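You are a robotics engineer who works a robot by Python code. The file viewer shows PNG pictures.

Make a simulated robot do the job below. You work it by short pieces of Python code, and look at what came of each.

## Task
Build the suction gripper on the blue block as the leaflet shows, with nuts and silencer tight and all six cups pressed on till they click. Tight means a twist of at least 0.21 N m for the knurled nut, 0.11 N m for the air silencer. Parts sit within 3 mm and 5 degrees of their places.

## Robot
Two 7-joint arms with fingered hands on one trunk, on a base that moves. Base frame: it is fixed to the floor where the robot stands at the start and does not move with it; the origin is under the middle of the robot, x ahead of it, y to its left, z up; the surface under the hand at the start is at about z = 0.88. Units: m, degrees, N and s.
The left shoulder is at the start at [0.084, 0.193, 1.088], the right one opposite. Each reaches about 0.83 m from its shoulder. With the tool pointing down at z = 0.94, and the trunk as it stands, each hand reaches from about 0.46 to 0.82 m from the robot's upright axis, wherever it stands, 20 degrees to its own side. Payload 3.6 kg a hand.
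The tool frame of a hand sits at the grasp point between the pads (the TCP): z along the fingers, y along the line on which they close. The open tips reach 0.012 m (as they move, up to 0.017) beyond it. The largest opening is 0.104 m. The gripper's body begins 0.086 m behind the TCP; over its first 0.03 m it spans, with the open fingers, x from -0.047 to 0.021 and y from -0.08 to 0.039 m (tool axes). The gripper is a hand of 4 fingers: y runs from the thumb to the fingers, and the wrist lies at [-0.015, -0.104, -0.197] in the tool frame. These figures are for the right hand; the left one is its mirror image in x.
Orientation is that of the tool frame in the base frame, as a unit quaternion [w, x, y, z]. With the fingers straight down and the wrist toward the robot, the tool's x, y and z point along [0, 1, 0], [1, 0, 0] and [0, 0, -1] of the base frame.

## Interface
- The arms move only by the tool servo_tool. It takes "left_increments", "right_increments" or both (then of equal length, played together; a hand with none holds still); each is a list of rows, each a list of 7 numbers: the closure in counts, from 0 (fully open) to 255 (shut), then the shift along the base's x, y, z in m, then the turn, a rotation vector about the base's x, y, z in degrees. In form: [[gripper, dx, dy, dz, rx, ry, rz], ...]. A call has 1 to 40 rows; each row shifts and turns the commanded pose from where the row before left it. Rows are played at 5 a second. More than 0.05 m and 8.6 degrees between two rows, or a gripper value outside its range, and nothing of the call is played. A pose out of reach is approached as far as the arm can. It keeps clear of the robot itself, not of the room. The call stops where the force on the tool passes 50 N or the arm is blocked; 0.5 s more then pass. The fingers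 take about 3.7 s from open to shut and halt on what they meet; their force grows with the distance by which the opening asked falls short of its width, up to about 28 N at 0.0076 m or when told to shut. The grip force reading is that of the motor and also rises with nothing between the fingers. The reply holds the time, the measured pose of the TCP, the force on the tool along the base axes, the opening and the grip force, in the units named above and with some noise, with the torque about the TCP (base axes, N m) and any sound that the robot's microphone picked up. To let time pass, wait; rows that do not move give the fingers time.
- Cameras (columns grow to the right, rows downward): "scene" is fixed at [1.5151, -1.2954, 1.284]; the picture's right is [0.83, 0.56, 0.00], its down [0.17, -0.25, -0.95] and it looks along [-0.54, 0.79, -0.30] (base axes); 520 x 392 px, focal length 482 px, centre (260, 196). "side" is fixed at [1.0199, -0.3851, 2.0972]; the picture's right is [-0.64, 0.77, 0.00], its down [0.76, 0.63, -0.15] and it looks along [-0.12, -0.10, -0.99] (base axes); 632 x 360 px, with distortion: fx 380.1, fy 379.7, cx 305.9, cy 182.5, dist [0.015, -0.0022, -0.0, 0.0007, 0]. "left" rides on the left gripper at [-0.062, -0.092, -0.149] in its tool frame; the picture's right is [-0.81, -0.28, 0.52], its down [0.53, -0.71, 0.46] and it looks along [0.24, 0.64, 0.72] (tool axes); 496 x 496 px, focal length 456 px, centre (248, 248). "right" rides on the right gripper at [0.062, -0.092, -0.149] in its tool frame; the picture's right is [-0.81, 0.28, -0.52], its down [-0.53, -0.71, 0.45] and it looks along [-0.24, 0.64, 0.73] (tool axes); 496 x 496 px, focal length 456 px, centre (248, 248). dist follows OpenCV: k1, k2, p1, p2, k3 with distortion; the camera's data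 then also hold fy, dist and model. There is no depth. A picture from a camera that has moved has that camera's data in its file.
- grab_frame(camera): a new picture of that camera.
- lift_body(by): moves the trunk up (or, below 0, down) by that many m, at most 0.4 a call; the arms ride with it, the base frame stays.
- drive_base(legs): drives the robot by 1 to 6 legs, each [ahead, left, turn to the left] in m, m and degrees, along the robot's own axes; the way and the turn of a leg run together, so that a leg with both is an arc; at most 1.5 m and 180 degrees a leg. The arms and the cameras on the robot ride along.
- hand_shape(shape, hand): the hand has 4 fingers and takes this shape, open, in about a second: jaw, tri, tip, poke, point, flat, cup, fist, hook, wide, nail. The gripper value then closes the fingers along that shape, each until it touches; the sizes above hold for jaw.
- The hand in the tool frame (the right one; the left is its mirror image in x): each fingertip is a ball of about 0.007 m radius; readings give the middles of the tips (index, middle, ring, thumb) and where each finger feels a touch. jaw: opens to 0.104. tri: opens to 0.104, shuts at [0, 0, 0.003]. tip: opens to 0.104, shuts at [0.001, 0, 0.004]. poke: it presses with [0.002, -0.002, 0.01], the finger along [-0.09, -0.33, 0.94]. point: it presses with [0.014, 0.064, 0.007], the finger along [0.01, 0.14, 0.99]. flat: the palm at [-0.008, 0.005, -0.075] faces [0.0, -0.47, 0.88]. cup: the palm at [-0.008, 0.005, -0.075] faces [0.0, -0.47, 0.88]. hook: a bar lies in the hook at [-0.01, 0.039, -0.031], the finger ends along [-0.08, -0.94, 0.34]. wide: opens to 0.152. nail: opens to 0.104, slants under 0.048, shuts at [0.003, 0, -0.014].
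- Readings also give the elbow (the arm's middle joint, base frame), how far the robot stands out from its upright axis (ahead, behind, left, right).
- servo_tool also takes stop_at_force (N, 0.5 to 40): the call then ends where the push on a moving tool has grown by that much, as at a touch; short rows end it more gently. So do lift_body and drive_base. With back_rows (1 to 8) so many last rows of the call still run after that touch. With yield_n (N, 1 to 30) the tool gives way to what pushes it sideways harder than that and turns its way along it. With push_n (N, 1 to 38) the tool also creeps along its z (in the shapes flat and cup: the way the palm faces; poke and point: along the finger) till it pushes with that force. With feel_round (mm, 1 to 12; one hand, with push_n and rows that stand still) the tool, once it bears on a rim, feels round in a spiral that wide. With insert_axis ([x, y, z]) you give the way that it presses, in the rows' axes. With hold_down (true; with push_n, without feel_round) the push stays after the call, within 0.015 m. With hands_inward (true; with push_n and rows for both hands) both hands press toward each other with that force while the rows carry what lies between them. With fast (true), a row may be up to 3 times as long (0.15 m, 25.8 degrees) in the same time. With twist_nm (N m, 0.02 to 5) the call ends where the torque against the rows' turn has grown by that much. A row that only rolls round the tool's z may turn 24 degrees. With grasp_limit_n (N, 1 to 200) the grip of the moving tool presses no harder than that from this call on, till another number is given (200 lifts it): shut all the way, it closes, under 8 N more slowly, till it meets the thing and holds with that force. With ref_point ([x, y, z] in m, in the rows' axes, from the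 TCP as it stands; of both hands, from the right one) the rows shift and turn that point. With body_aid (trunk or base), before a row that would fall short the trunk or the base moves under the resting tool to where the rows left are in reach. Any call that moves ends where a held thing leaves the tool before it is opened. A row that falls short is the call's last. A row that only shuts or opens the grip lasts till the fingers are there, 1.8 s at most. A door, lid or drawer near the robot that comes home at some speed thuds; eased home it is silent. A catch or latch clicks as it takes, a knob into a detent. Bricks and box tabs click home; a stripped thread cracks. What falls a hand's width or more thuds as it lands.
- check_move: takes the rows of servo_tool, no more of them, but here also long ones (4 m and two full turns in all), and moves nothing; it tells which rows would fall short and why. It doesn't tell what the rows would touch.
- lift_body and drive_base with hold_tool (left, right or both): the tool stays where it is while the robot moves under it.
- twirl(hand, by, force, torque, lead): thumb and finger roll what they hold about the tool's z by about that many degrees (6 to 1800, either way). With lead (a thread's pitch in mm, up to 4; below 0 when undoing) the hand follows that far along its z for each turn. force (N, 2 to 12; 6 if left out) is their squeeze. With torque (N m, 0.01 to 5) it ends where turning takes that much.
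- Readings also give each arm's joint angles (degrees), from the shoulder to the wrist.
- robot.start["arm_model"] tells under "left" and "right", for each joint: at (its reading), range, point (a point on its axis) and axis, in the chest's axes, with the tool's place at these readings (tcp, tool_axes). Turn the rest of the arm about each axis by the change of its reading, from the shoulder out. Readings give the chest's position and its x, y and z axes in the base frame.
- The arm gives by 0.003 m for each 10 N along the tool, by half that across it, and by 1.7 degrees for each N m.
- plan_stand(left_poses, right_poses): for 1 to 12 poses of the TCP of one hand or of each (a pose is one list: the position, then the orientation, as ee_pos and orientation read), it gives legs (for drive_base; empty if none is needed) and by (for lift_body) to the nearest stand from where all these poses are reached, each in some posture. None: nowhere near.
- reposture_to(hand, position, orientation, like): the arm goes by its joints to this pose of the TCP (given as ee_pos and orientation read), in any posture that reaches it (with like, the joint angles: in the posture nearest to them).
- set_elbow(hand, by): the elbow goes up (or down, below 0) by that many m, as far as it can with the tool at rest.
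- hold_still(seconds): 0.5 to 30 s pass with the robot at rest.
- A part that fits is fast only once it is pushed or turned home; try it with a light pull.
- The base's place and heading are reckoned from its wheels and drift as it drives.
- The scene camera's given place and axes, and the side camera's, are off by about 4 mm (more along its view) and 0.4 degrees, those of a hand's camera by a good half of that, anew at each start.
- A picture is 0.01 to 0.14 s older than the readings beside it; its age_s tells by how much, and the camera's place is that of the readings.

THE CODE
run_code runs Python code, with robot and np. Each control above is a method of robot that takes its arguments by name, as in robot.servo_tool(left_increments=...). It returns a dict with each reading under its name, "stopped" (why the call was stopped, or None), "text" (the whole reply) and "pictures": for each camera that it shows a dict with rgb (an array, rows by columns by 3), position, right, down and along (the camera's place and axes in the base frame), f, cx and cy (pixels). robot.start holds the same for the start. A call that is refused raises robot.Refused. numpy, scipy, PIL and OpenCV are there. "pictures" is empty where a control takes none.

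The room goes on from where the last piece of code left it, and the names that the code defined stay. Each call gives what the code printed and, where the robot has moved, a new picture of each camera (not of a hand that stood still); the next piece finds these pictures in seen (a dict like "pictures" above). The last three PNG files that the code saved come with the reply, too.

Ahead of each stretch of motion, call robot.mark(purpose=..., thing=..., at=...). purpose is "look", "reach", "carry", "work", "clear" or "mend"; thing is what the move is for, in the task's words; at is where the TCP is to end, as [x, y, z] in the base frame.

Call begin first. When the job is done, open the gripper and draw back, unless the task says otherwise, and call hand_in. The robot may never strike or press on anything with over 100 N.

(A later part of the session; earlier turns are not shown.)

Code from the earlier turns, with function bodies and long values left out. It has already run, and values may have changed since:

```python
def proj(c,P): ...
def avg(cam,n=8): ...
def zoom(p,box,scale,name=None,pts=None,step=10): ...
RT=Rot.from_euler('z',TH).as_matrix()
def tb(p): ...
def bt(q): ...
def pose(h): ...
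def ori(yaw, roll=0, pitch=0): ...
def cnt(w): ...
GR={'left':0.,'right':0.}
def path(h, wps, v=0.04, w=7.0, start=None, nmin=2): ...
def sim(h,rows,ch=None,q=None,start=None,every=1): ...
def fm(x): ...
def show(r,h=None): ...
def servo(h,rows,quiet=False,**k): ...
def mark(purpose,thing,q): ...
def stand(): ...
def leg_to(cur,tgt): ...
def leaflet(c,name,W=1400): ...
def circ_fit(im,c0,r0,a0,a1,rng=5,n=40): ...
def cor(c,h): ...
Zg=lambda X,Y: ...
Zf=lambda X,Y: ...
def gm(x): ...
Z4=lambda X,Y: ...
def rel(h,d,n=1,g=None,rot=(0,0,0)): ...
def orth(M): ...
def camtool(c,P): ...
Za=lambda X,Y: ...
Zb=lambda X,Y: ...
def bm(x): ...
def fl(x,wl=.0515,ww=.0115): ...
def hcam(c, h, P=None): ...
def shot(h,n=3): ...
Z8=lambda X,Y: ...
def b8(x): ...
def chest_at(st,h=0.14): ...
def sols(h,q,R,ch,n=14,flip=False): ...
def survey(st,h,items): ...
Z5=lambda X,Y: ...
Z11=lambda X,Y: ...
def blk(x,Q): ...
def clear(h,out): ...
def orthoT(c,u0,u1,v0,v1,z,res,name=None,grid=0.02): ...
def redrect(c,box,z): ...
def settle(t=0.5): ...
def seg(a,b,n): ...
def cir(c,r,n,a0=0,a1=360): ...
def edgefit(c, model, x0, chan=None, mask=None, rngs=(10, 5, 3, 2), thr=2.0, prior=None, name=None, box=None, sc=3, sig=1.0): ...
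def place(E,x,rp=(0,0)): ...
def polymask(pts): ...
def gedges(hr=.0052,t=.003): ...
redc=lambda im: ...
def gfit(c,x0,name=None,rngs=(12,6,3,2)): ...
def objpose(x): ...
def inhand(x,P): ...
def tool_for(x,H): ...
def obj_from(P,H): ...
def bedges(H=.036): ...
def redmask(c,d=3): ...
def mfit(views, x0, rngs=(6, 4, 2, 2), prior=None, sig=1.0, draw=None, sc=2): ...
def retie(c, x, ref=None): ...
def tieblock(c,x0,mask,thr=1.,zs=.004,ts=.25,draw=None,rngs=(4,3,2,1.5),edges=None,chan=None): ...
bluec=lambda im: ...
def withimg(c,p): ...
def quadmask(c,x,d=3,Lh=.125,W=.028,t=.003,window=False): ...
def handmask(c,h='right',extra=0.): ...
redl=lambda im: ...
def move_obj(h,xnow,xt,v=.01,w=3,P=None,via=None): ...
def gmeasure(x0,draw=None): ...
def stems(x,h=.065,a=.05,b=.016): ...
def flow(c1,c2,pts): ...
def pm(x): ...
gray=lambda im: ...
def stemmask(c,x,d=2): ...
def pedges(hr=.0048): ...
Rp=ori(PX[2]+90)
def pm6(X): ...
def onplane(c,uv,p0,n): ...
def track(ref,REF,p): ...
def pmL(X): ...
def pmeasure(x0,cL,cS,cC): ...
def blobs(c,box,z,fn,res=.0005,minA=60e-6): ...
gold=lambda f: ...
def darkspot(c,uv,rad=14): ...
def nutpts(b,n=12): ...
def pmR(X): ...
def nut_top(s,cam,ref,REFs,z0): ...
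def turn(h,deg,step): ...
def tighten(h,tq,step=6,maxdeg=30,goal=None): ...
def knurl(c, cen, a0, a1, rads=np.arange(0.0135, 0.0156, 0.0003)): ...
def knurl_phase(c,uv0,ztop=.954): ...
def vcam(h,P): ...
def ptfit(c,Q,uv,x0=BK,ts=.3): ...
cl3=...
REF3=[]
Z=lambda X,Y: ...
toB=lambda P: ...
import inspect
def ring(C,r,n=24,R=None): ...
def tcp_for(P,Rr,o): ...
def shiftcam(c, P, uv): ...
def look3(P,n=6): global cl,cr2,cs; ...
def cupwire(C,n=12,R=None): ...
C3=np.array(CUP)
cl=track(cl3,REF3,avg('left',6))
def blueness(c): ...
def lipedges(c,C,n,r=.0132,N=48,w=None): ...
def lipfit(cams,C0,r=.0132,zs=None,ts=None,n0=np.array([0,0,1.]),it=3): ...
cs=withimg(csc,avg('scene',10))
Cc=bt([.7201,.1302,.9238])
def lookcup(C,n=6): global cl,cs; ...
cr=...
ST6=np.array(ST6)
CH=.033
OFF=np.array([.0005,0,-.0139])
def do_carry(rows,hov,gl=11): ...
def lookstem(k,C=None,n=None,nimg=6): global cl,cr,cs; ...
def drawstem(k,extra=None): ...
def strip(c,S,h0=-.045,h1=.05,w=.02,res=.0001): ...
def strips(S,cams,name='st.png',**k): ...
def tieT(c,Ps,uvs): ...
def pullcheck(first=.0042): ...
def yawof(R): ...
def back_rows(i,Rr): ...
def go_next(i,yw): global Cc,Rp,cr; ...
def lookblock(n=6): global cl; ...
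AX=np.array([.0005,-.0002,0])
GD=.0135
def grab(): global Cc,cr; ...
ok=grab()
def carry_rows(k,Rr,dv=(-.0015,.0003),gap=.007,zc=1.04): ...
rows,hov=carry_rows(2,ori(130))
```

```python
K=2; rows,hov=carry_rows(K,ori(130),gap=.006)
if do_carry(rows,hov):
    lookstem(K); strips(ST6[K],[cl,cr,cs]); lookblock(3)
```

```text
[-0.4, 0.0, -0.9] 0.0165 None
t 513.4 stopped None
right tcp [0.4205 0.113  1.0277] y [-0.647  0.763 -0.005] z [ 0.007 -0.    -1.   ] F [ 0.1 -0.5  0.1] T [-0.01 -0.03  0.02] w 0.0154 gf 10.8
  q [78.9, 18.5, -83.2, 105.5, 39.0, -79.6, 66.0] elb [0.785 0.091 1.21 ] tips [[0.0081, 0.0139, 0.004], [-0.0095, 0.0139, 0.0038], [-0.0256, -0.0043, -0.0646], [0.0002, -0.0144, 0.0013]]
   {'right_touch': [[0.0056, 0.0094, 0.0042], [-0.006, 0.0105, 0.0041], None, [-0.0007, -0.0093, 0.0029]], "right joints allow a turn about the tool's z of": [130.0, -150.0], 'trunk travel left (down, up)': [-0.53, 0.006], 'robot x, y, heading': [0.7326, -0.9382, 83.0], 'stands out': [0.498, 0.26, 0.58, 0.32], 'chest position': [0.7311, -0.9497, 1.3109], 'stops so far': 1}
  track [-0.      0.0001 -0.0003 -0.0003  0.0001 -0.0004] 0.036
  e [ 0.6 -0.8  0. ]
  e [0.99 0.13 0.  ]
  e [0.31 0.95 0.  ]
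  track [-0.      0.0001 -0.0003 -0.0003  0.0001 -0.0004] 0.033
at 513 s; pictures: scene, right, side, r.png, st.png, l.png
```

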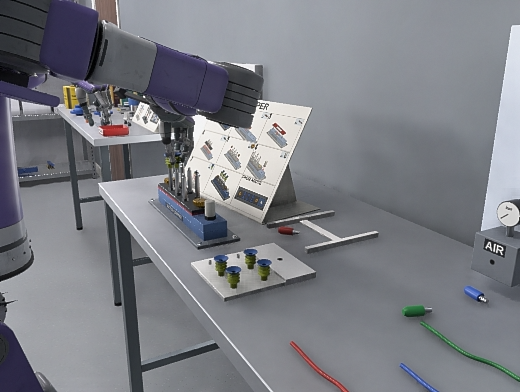

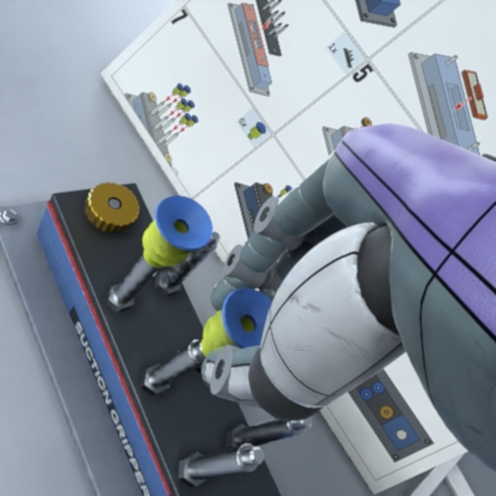

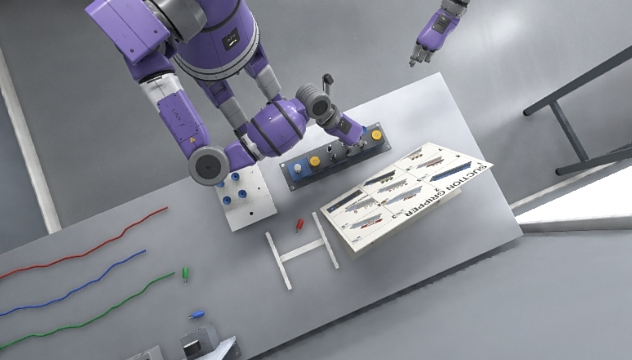

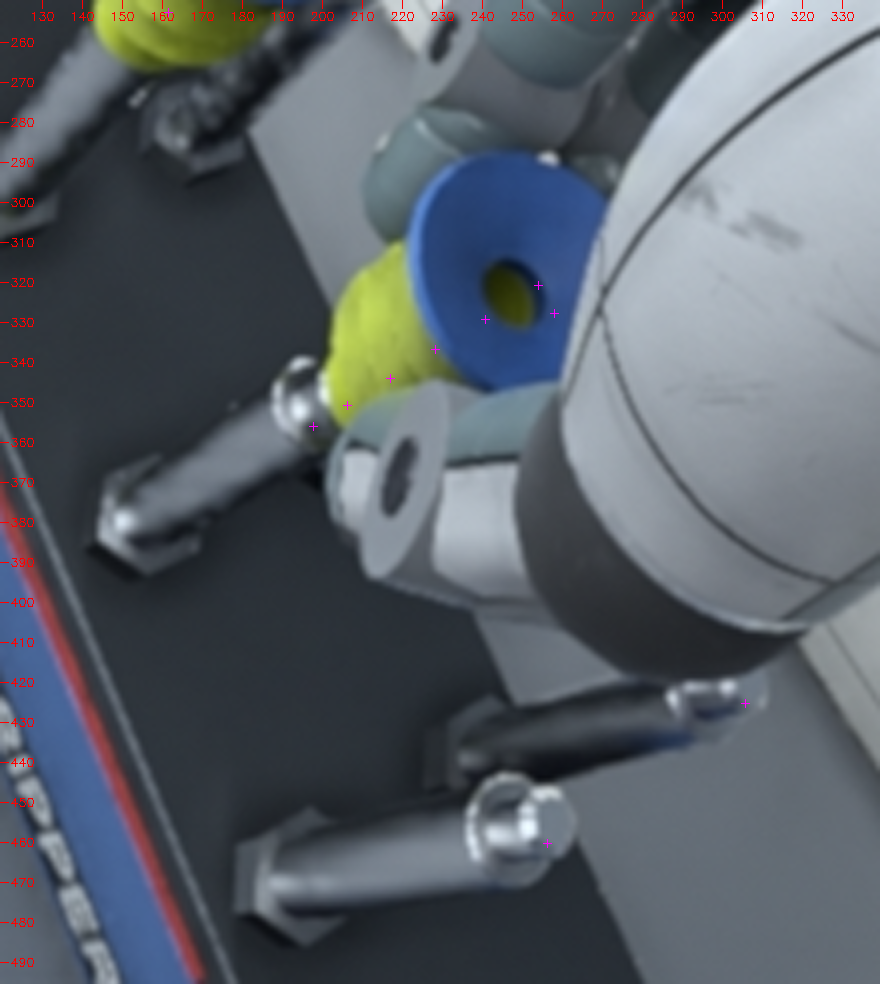

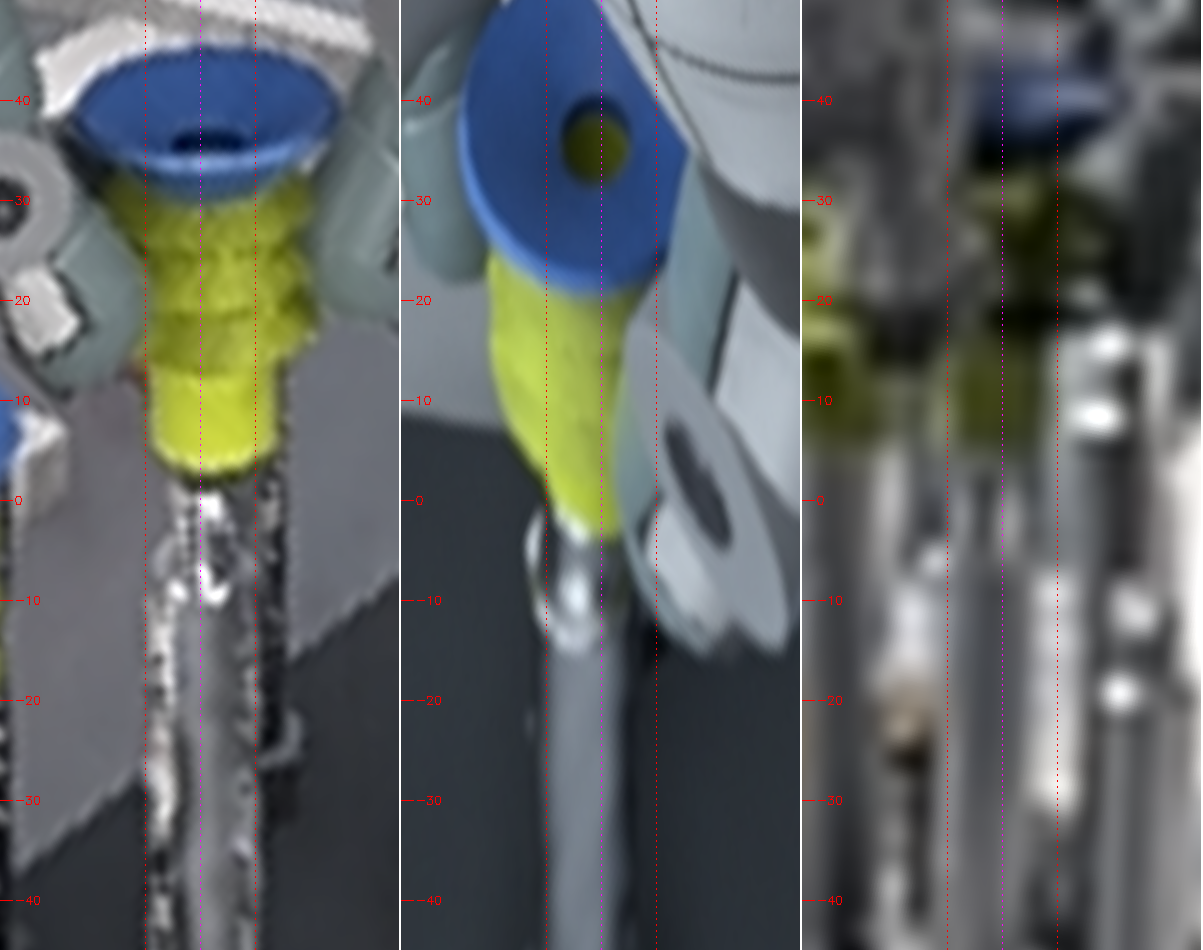

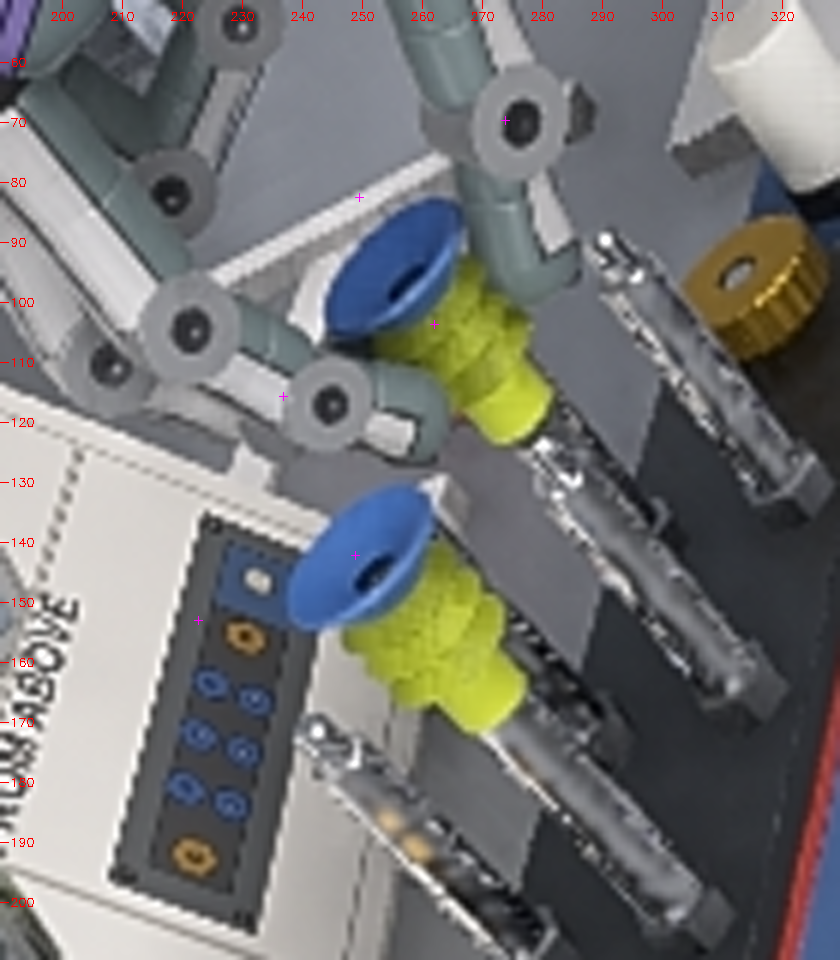

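```python
def liph(k,nimg=4):
    global cl
    cl=track(cl3,REF3,avg('left',nimg)); p,R=pose('right'); C0=ST6[k].copy(); C0[2]=p[2]+.0135
    C,n,Es=lipfit([cl],C0,ts=.01); o,d=cl['position'],C-cl['position']; s=((ST6[k]-o)[:2]@d[:2])/(d[:2]@d[:2]); X=o+s*d
    print('  lip height over barb top %.4f, side %.4f'%(X[2]-ST6[k][2],np.linalg.norm((X-ST6[k])[:2]))); return X[2]-ST6[k][2]
def seat(k,du,dv,dz=.003):
    p,R=pose('right'); z0=p[2]; mark('work','cup',p+RT@np.array([du,dv,1.016-z0]))
    rows=rel('right',[du,dv,-dz],2)+rel('right',[0,0,-.013],10)
    r=servo('right',rows,stop_at_force=3.5); print('sank',z0-pose('right')[0][2])
    return liph(k),r
def press(k):
    p,R=pose('right'); z1=p[2]; mark('work','cup',p-[0,0,.002])
    r=servo('right',rel('right',[0,0,0],6),push_n=12,grasp_limit_n=16); print('sank',z1-pose('right')[0][2],'heard',r.get('heard')); return r
h,r=seat(K,-.0015,-.0001)
if h<.0305:
    hd=r.get('heard'); r=press(K)
    if hd or r.get('heard'): print(pullcheck(.0078))
    liph(K)
lookstem(K); strips(ST6[K],[cl,cr,cs])
```

```text
t 516.2 stopped stopped in row 12 (right hand): the force on the tool changed by as much as was asked; the commanded pose now lies on the row's line, as far along as the tool got
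right tcp [0.4177 0.1108 1.0182] y [-0.647  0.763 -0.002] z [ 0.004  0.001 -1.   ] F [-0.8  0.4  1.1] T [ 0.01 -0.02 -0.01] w 0.0155 gf 11.2
  q [77.6, 18.2, -83.8, 104.7, 37.3, -78.6, 66.2] elb [0.781 0.089 1.203] tips [[0.0097, 0.0138, 0.0042], [-0.0088, 0.0141, 0.0025], [-0.0256, -0.0043, -0.0646], [0.0008, -0.0156, 0.0028]]
   {'right_touch': [[0.007, 0.009, 0.0046], [-0.0059, 0.0097, 0.0035], None, [0.0, -0.0103, 0.0024]], "right joints allow a turn about the tool's z of": [130.0, -140.0], 'trunk travel left (down, up)': [-0.53, 0.006], 'robot x, y, heading': [0.7326, -0.9382, 83.0], 'stands out': [0.498, 0.26, 0.58, 0.318], 'chest position': [0.7315, -0.9498, 1.3109], 'stops so far': 1, 'stopped in row 12 (right hand)': "the force on the tool changed by as much as was asked; the commanded pose now lies on the row's line, as far along as the tool got"}
sank 0.009500000000000064
  track [ 0.0003 -0.0002 -0.0003 -0.0003 -0.0004 -0.0001] 0.038
  lip [0.4201 0.1105 1.0303] tilt [-5.4 -2.6] n [48] res [np.float64(0.2)]
  lip height over barb top 0.0269, side 0.0004
t 517.5 stopped None
right tcp [0.4177 0.1119 1.0158] y [-0.644  0.765  0.002] z [ 0.001  0.003 -1.   ] F [ 2.8  0.6 11.1] T [ 0.03 -0.03  0.03] w 0.0153 gf 15.7
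  q [77.2, 18.2, -83.9, 104.5, 36.8, -78.3, 66.3] elb [0.783 0.083 1.196] tips [[0.0088, 0.0134, 0.0037], [-0.0089, 0.0129, 0.0034], [-0.0256, -0.0043, -0.0646], [-0.0006, -0.0146, 0.0032]]
   {'left_mean force': [-0.16, -0.13, -0.28], 'right_mean force': [2.41, 0.13, 9.22], 'right_touch': [[0.0065, 0.0083, 0.0041], [-0.0064, 0.0102, 0.0031], None, [0.0001, -0.0099, 0.0028]], "right joints allow a turn about the tool's z of": [130.0, -140.0], 'trunk travel left (down, up)': [-0.53, 0.006], 'robot x, y, heading': [0.7327, -0.9382, 83.0], 'stands out': [0.498, 0.26, 0.579, 0.318], 'chest position': [0.7333, -0.9509, 1.3113], 'heard': 'snap', 'stops so far': 1}
sank 0.0023999999999999577 heard snap
  up 0.0078 F -1.45 [0.3, 0.2, -1.0] z 1.0164 None
  up 0.0085 F -3.04 [0.2, -0.2, -4.5] z 1.0166 None
True
  track [ 0.      0.0002  0.0005 -0.0003  0.     -0.0001] 0.037
  lip [0.4224 0.1125 1.0284] tilt [-5.4 -2.7] n [48] res [np.float64(0.21)]
  lip height over barb top 0.0263, side 0.0001
  track [ 0.      0.0002  0.0005 -0.0003  0.     -0.0001] 0.037
  e [ 0.6 -0.8  0. ]
  e [0.99 0.11 0.  ]
  e [0.31 0.95 0.  ]
at 519 s; pictures: scene, right, side, sc.png, r.png, st.png
```

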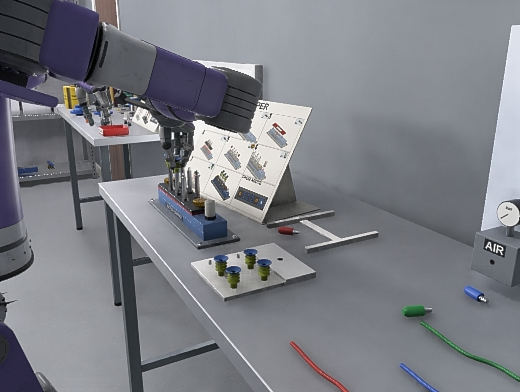

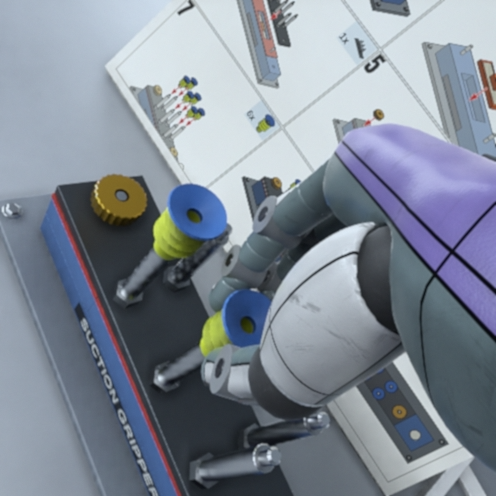

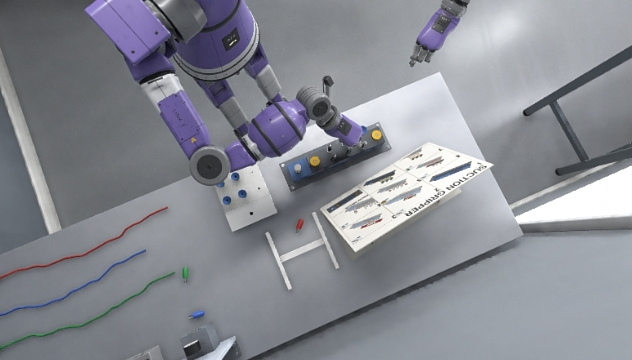

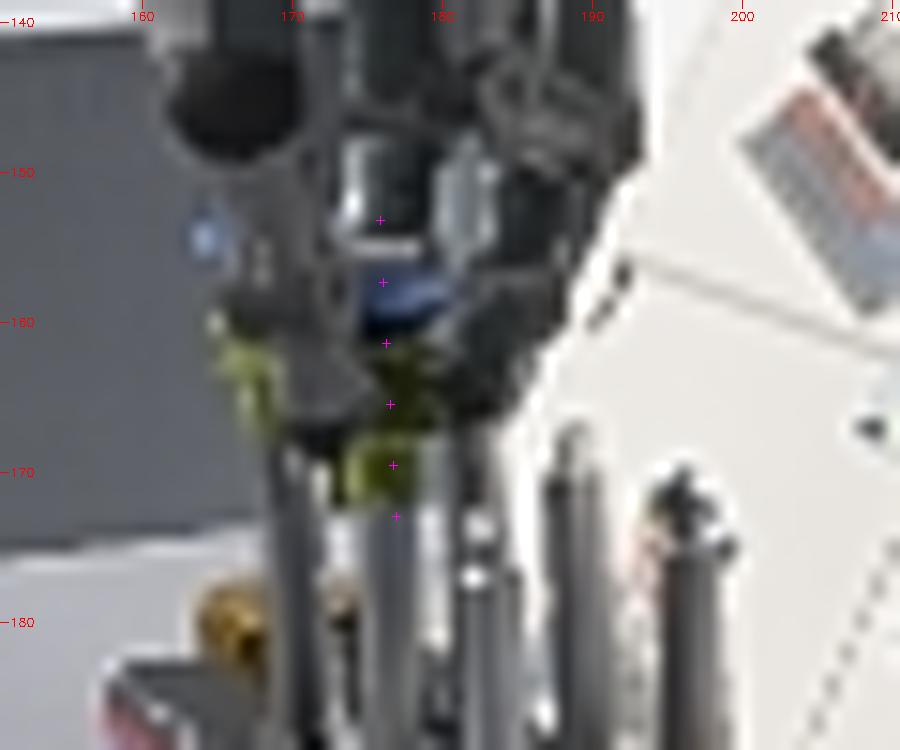

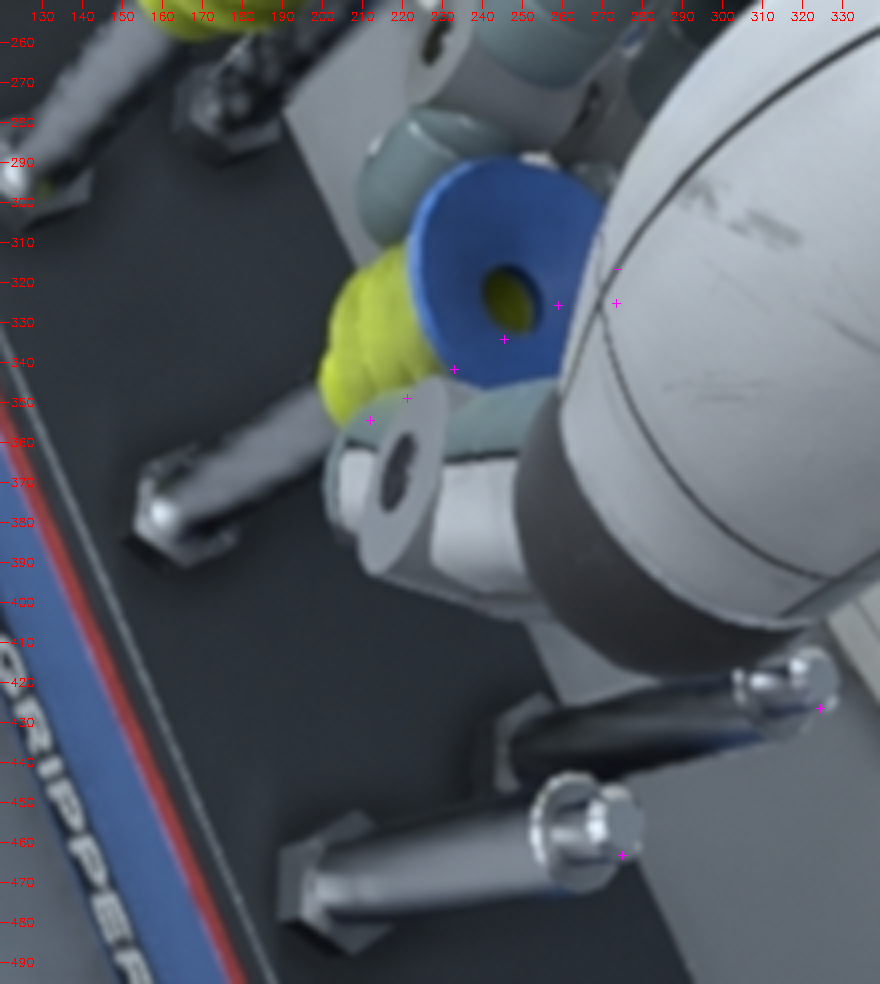

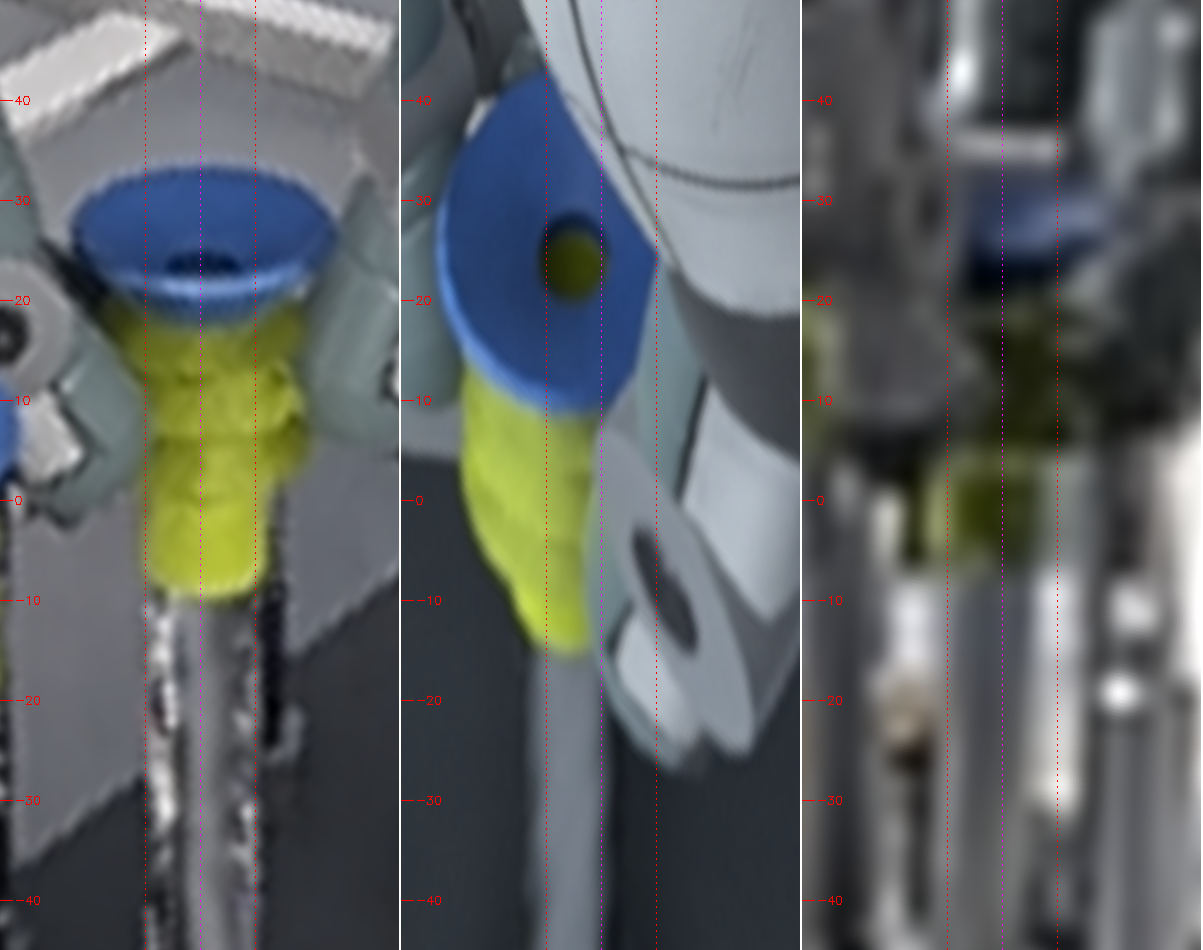

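```python
exec(inspect.getsource(go_next).replace("<.033","<.031"))
if go_next(4,130):
    print(tb(Cc)-tb(C3[4]))
    if np.linalg.norm((Cc-C3[4])[:2])<.003:
        ok=grab(); print(ok)
        K=4; rows,hov=carry_rows(K,ori(130),dv=(-.0025,0),gap=.006); o=sim('right',rows,every=2); print(robot.check_move(right_increments=rows)['text'])
lookblock()
```

```text
0.0339 [0.4, 0.6, -0.4] None
t 524.6 stopped None
right tcp [0.7743 0.1287 0.9416] y [-0.645  0.764 -0.   ] z [ 0.002  0.001 -1.   ] F [ 0.  -0.9 -0.3] T [ 0.01  0.02 -0.02] w 0.0342 gf 0.1
  q [58.5, 83.5, -85.2, 127.8, 34.0, -36.7, 48.6] elb [ 1.084 -0.058  1.27 ] tips [[0.0089, 0.025, 0.0039], [-0.0084, 0.0242, 0.0041], [-0.025, -0.0072, -0.0547], [-0.0013, -0.0258, 0.0034]]
   {"right joints allow a turn about the tool's z of": [120.0, -10.0], 'trunk travel left (down, up)': [-0.53, 0.006], 'robot x, y, heading': [0.7326, -0.9382, 83.0], 'stands out': [0.459, 0.26, 0.58, 0.566], 'chest position': [0.732, -0.9499, 1.311], 'stops so far': 1}
  lip [0.7724 0.1306 0.9213] tilt [ 0. -0.] n [48] res [np.float64(0.19)]
[-0.0002  0.0004 -0.0035]
  lip [0.7723 0.1314 0.9213] tilt [ 0. -0.] n [34] res [np.float64(0.58)]
in tool [-0.0006  0.0017 -0.0112] d [-0.0004  0.0021  0.    ] None
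t 528.0 stopped None
right tcp [0.7711 0.1307 0.9091] y [-0.64   0.768  0.   ] z [ 0.  0. -1.] F [-0.3  0.3 -0.6] T [0.02 0.   0.03] w 0.0166 gf 5.6
  q [54.5, 79.9, -85.9, 123.2, 27.0, -34.0, 53.3] elb [ 1.077 -0.048  1.253] tips [[0.0089, 0.0148, 0.0041], [-0.009, 0.0144, 0.0041], [-0.0248, -0.0065, -0.0629], [0.0002, -0.016, 0.0026]]
   {'left_mean force': [-0.21, 0.13, 0.15], 'right_mean force': [0.0, 0.16, 0.13], 'right_touch': [[0.0059, 0.0096, 0.004], [-0.0062, 0.0091, 0.0045], None, [-0.0002, -0.0106, 0.0032]], "right joints allow a turn about the tool's z of": [130.0, -10.0], 'trunk travel left (down, up)': [-0.53, 0.006], 'robot x, y, heading': [0.7326, -0.9382, 83.0], 'stands out': [0.459, 0.26, 0.58, 0.561], 'chest position': [0.732, -0.9499, 1.311], 'stops so far': 1}
True
0 tcp [0.771 0.131 0.913] elb [ 1.077 -0.048  1.253] wr [0.85 0.06 1.11] [ 55.  80. -86. 124.  28. -35.  53.] 0.0001
2 tcp [0.771 0.131 0.933] elb [ 1.082 -0.052  1.262] wr [0.85 0.06 1.13] [ 57.  82. -85. 126.  32. -36.  51.] 0.0
4 tcp [0.739 0.139 0.968] elb [ 1.071 -0.036  1.259] wr [0.818 0.068 1.165] [ 62.  79. -82. 129.  38. -45.  48.] 0.0
6 tcp [0.688 0.14  0.991] elb [ 1.041 -0.003  1.241] wr [0.766 0.069 1.189] [ 66.  70. -80. 131.  40. -56.  52.] 0.0
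8 tcp [0.633 0.139 1.01 ] elb [0.998 0.032 1.225] wr [0.712 0.069 1.208] [ 69.  60. -78. 129.  41. -65.  55.] 0.0
10 tcp [0.581 0.123 1.029] elb [0.949 0.059 1.215] wr [0.66  0.053 1.227] [ 72.  49. -78. 129.  40. -74.  60.] 0.0
12 tcp [0.527 0.113 1.038] elb [0.892 0.079 1.207] wr [0.606 0.043 1.236] [ 75.  38. -78. 124.  40. -80.  63.] 0.0
14 tcp [0.477 0.112 1.035] elb [0.841 0.086 1.201] wr [0.556 0.042 1.232] [ 75.  29. -79. 116.  38. -82.  64.] 0.0
15 tcp [0.469 0.112 1.028] elb [0.833 0.085 1.197] wr [0.548 0.042 1.225] [ 75.  27. -80. 115.  37. -81.  65.] 0.0002
every row is in reach
right fingertips at the last pose, as now bent (base frame): [[0.753, -0.5, 1.025], [0.77, -0.497, 1.025], [0.791, -0.513, 1.092], [0.768, -0.529, 1.026]]
  track [ 0.0002 -0.0003 -0.0001  0.0001 -0.0001  0.0001] 0.036
at 528 s; pictures: scene, right, side, r.png, l.png
```

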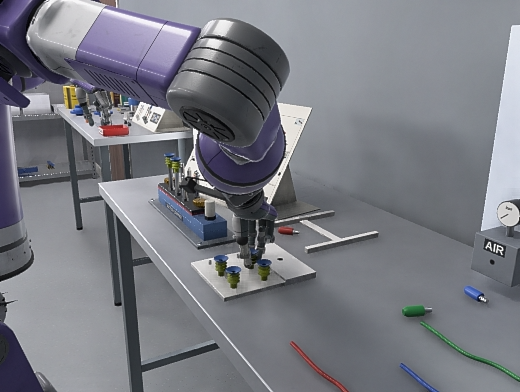

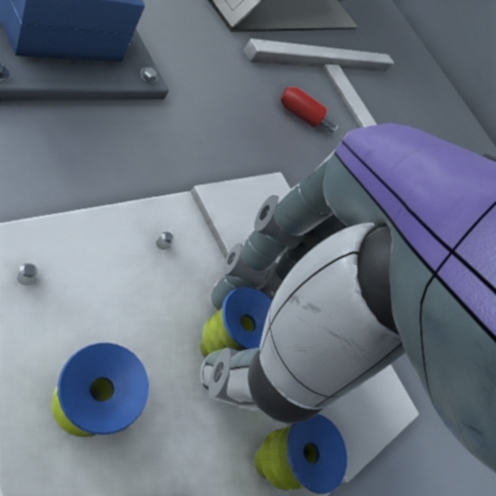

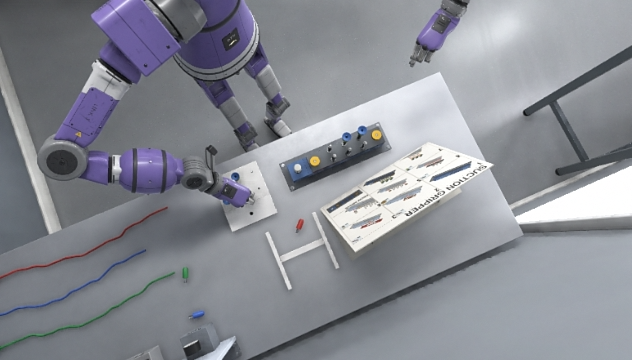

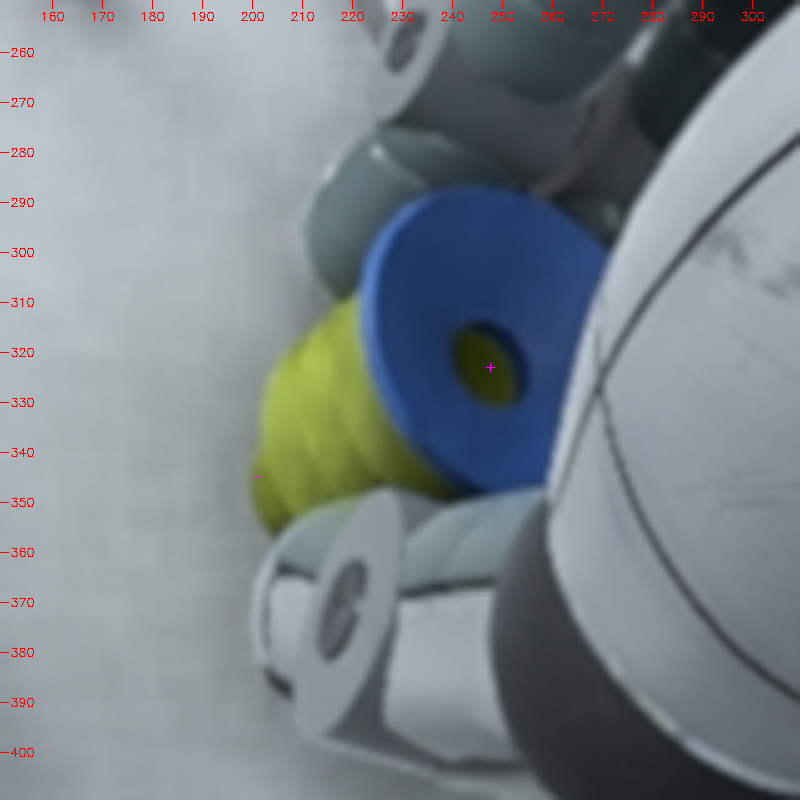

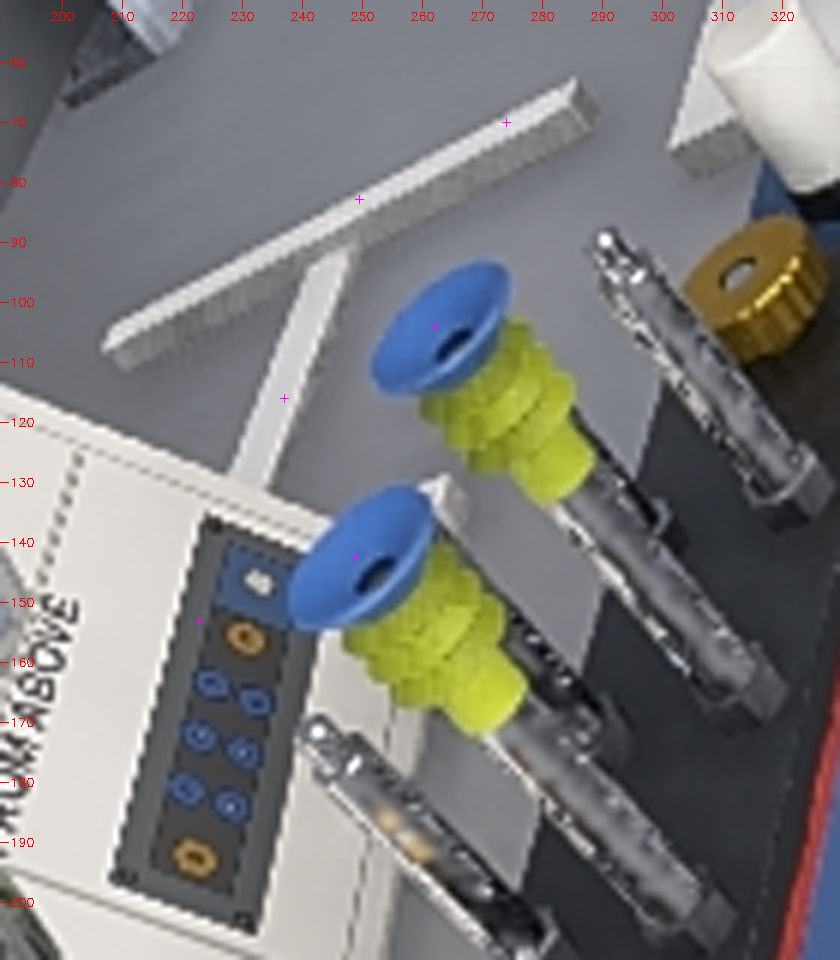

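```python
if do_carry(rows,hov):
    lookstem(K); strips(ST6[K],[cl,cr,cs]); lookblock(3)
```

```text
[0.7, 0.2, -0.1] 0.0157 None
t 532.2 stopped None
right tcp [0.4704 0.1128 1.0283] y [-0.64   0.768  0.   ] z [ 0.  0. -1.] F [ 0.3 -1.  -0.7] T [ 0.   -0.01  0.  ] w 0.0154 gf 11.4
  q [76.5, 27.5, -81.8, 114.7, 38.0, -80.1, 66.0] elb [0.834 0.087 1.206] tips [[0.0089, 0.0138, 0.0042], [-0.0086, 0.0129, 0.0035], [-0.0251, -0.0051, -0.0645], [0.0, -0.0152, 0.0028]]
   {'right_touch': [[0.0059, 0.0097, 0.0042], [-0.0065, 0.0091, 0.0031], None, [-0.0008, -0.0099, 0.0033]], "right joints allow a turn about the tool's z of": [120.0, -210.0], 'trunk travel left (down, up)': [-0.53, 0.006], 'robot x, y, heading': [0.7327, -0.9382, 83.0], 'stands out': [0.481, 0.26, 0.58, 0.372], 'chest position': [0.732, -0.9502, 1.3112], 'stops so far': 1}
  track [ 0.0002 -0.0002 -0.0003  0.     -0.0003 -0.0002] 0.037
  e [ 0.54 -0.84  0.  ]
  e [0.99 0.13 0.  ]
  e [0.32 0.95 0.  ]
  track [ 0.0002 -0.0002 -0.0002 -0.     -0.0003 -0.0002] 0.036
at 532 s; pictures: scene, right, side, r.png, st.png, l.png
```

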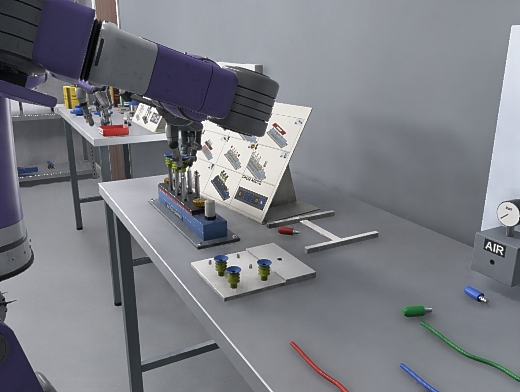

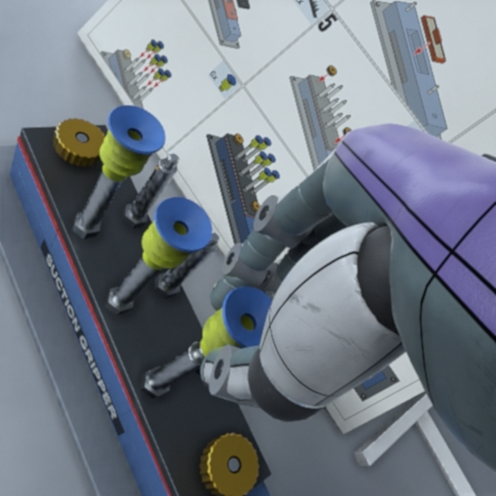

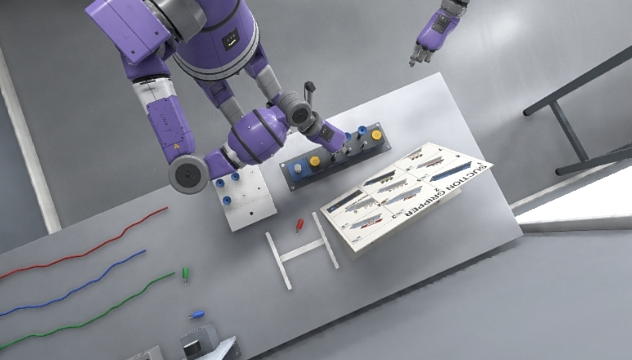

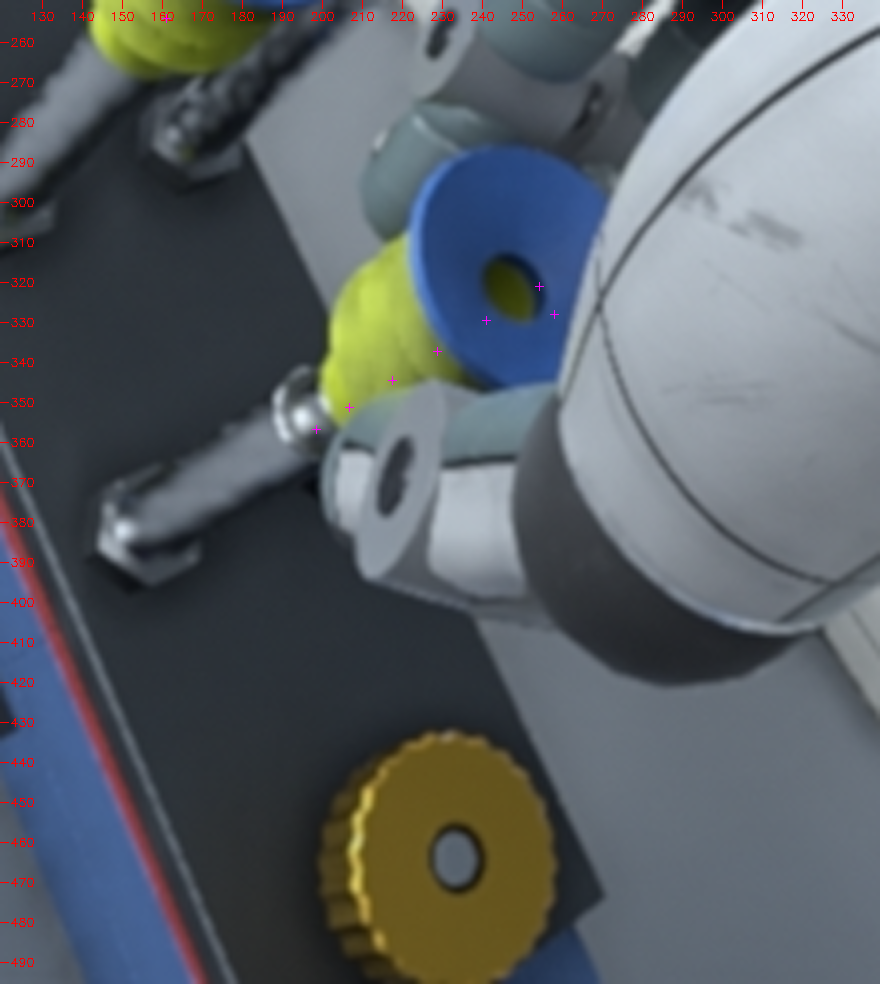

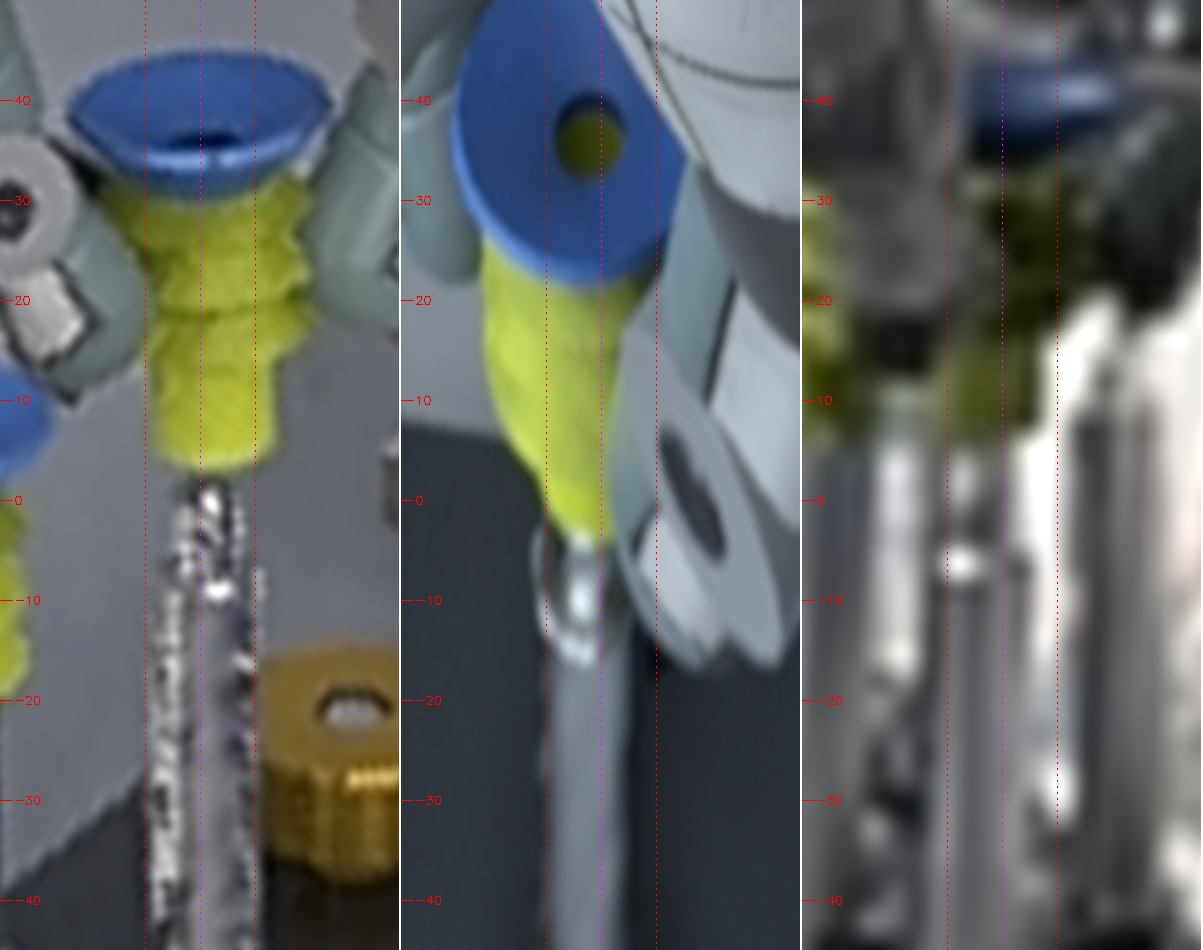

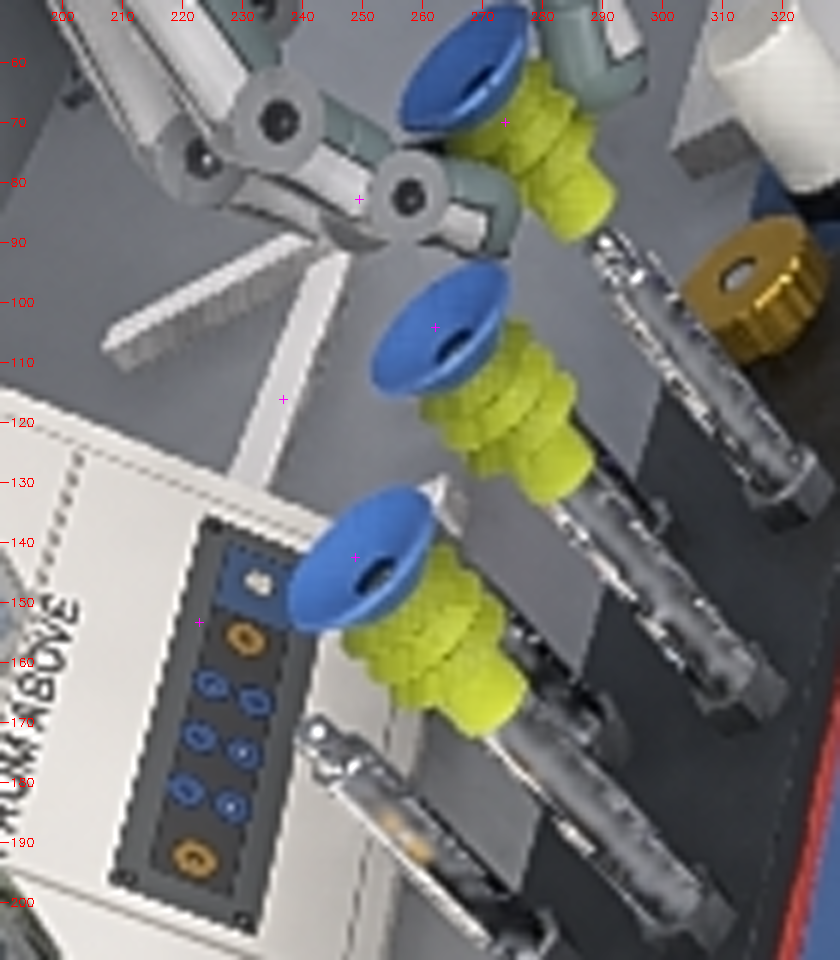

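```python
def seat(k,du,dv,dz=.003,rot=(0,0,0)):
    p,R=pose('right'); z0=p[2]; mark('work','cup',p+RT@np.array([du,dv,1.016-z0]))
    d=np.array([du,dv,-dz])+np.cross(np.radians(rot),[0,0,.019])
    rows=rel('right',d,2,rot=rot)+rel('right',[0,0,-.0156],12)
    r=servo('right',rows,stop_at_force=3.5); print('sank',z0-pose('right')[0][2])
    return liph(k),r
def fit_cup(k,du,dv,dz=.003,rot=(0,0,0)):
    h,r=seat(k,du,dv,dz,rot); ok=False
    if h<.0300 and pose('right')[0][2]<1.0205:
        hd=r.get('heard'); r=press(k)
        if hd or r.get('heard'): ok=pullcheck(.0084)
        liph(k)
    lookstem(k); strips(ST6[k],[cl,cr,cs]); print('HOLDS' if ok else 'NOT DONE'); return ok
fit_cup(K,-.0006,0,rot=(1.5,1.0,0))
```

```text
t 534.1 stopped stopped in row 7 (right hand): the force on the tool changed by as much as was asked; the commanded pose now lies on the row's line, as far along as the tool got
right tcp [0.4695 0.113  1.0213] y [-0.64   0.768  0.028] z [-0.015  0.023 -1.   ] F [-1.  -0.2 -1.4] T [-0.04  0.02  0.01] w 0.0132 gf 10.9
  q [75.4, 27.9, -82.5, 115.4, 35.1, -79.3, 66.7] elb [0.835 0.084 1.196] tips [[0.0077, 0.014, 0.0047], [-0.0086, 0.0129, 0.0035], [-0.0251, -0.0051, -0.0645], [0.0, -0.0152, 0.0028]]
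   {'right_touch': [[0.0058, 0.01, 0.0039], [-0.0057, 0.0093, 0.0029], None, [0.0004, -0.0098, 0.0031]], "right joints allow a turn about the tool's z of": [110.0, -210.0], 'trunk travel left (down, up)': [-0.531, 0.005], 'robot x, y, heading': [0.7326, -0.9382, 83.0], 'stands out': [0.48, 0.26, 0.58, 0.374], 'chest position': [0.7318, -0.9502, 1.3112], 'stops so far': 1, 'stopped in row 7 (right hand)': "the force on the tool changed by as much as was asked; the commanded pose now lies on the row's line, as far along as the tool got"}
sank 0.006999999999999895
  track [-0.0001 -0.0001 -0.0003 -0.0002 -0.0009 -0.0003] 0.033
  lip [0.4846 0.1205 1.0288] tilt [-6.1 -3.1] n [48] res [np.float64(0.26)]
  lip height over barb top 0.0324, side 0.0002
  track [-0.0001 -0.0001 -0.0003 -0.0002 -0.0009 -0.0003] 0.032
  e [ 0.54 -0.84  0.  ]
  e [0.99 0.14 0.  ]
  e [0.32 0.95 0.  ]
NOT DONE
at 534 s; pictures: scene, right, side, sc.png, r.png, st.png
```

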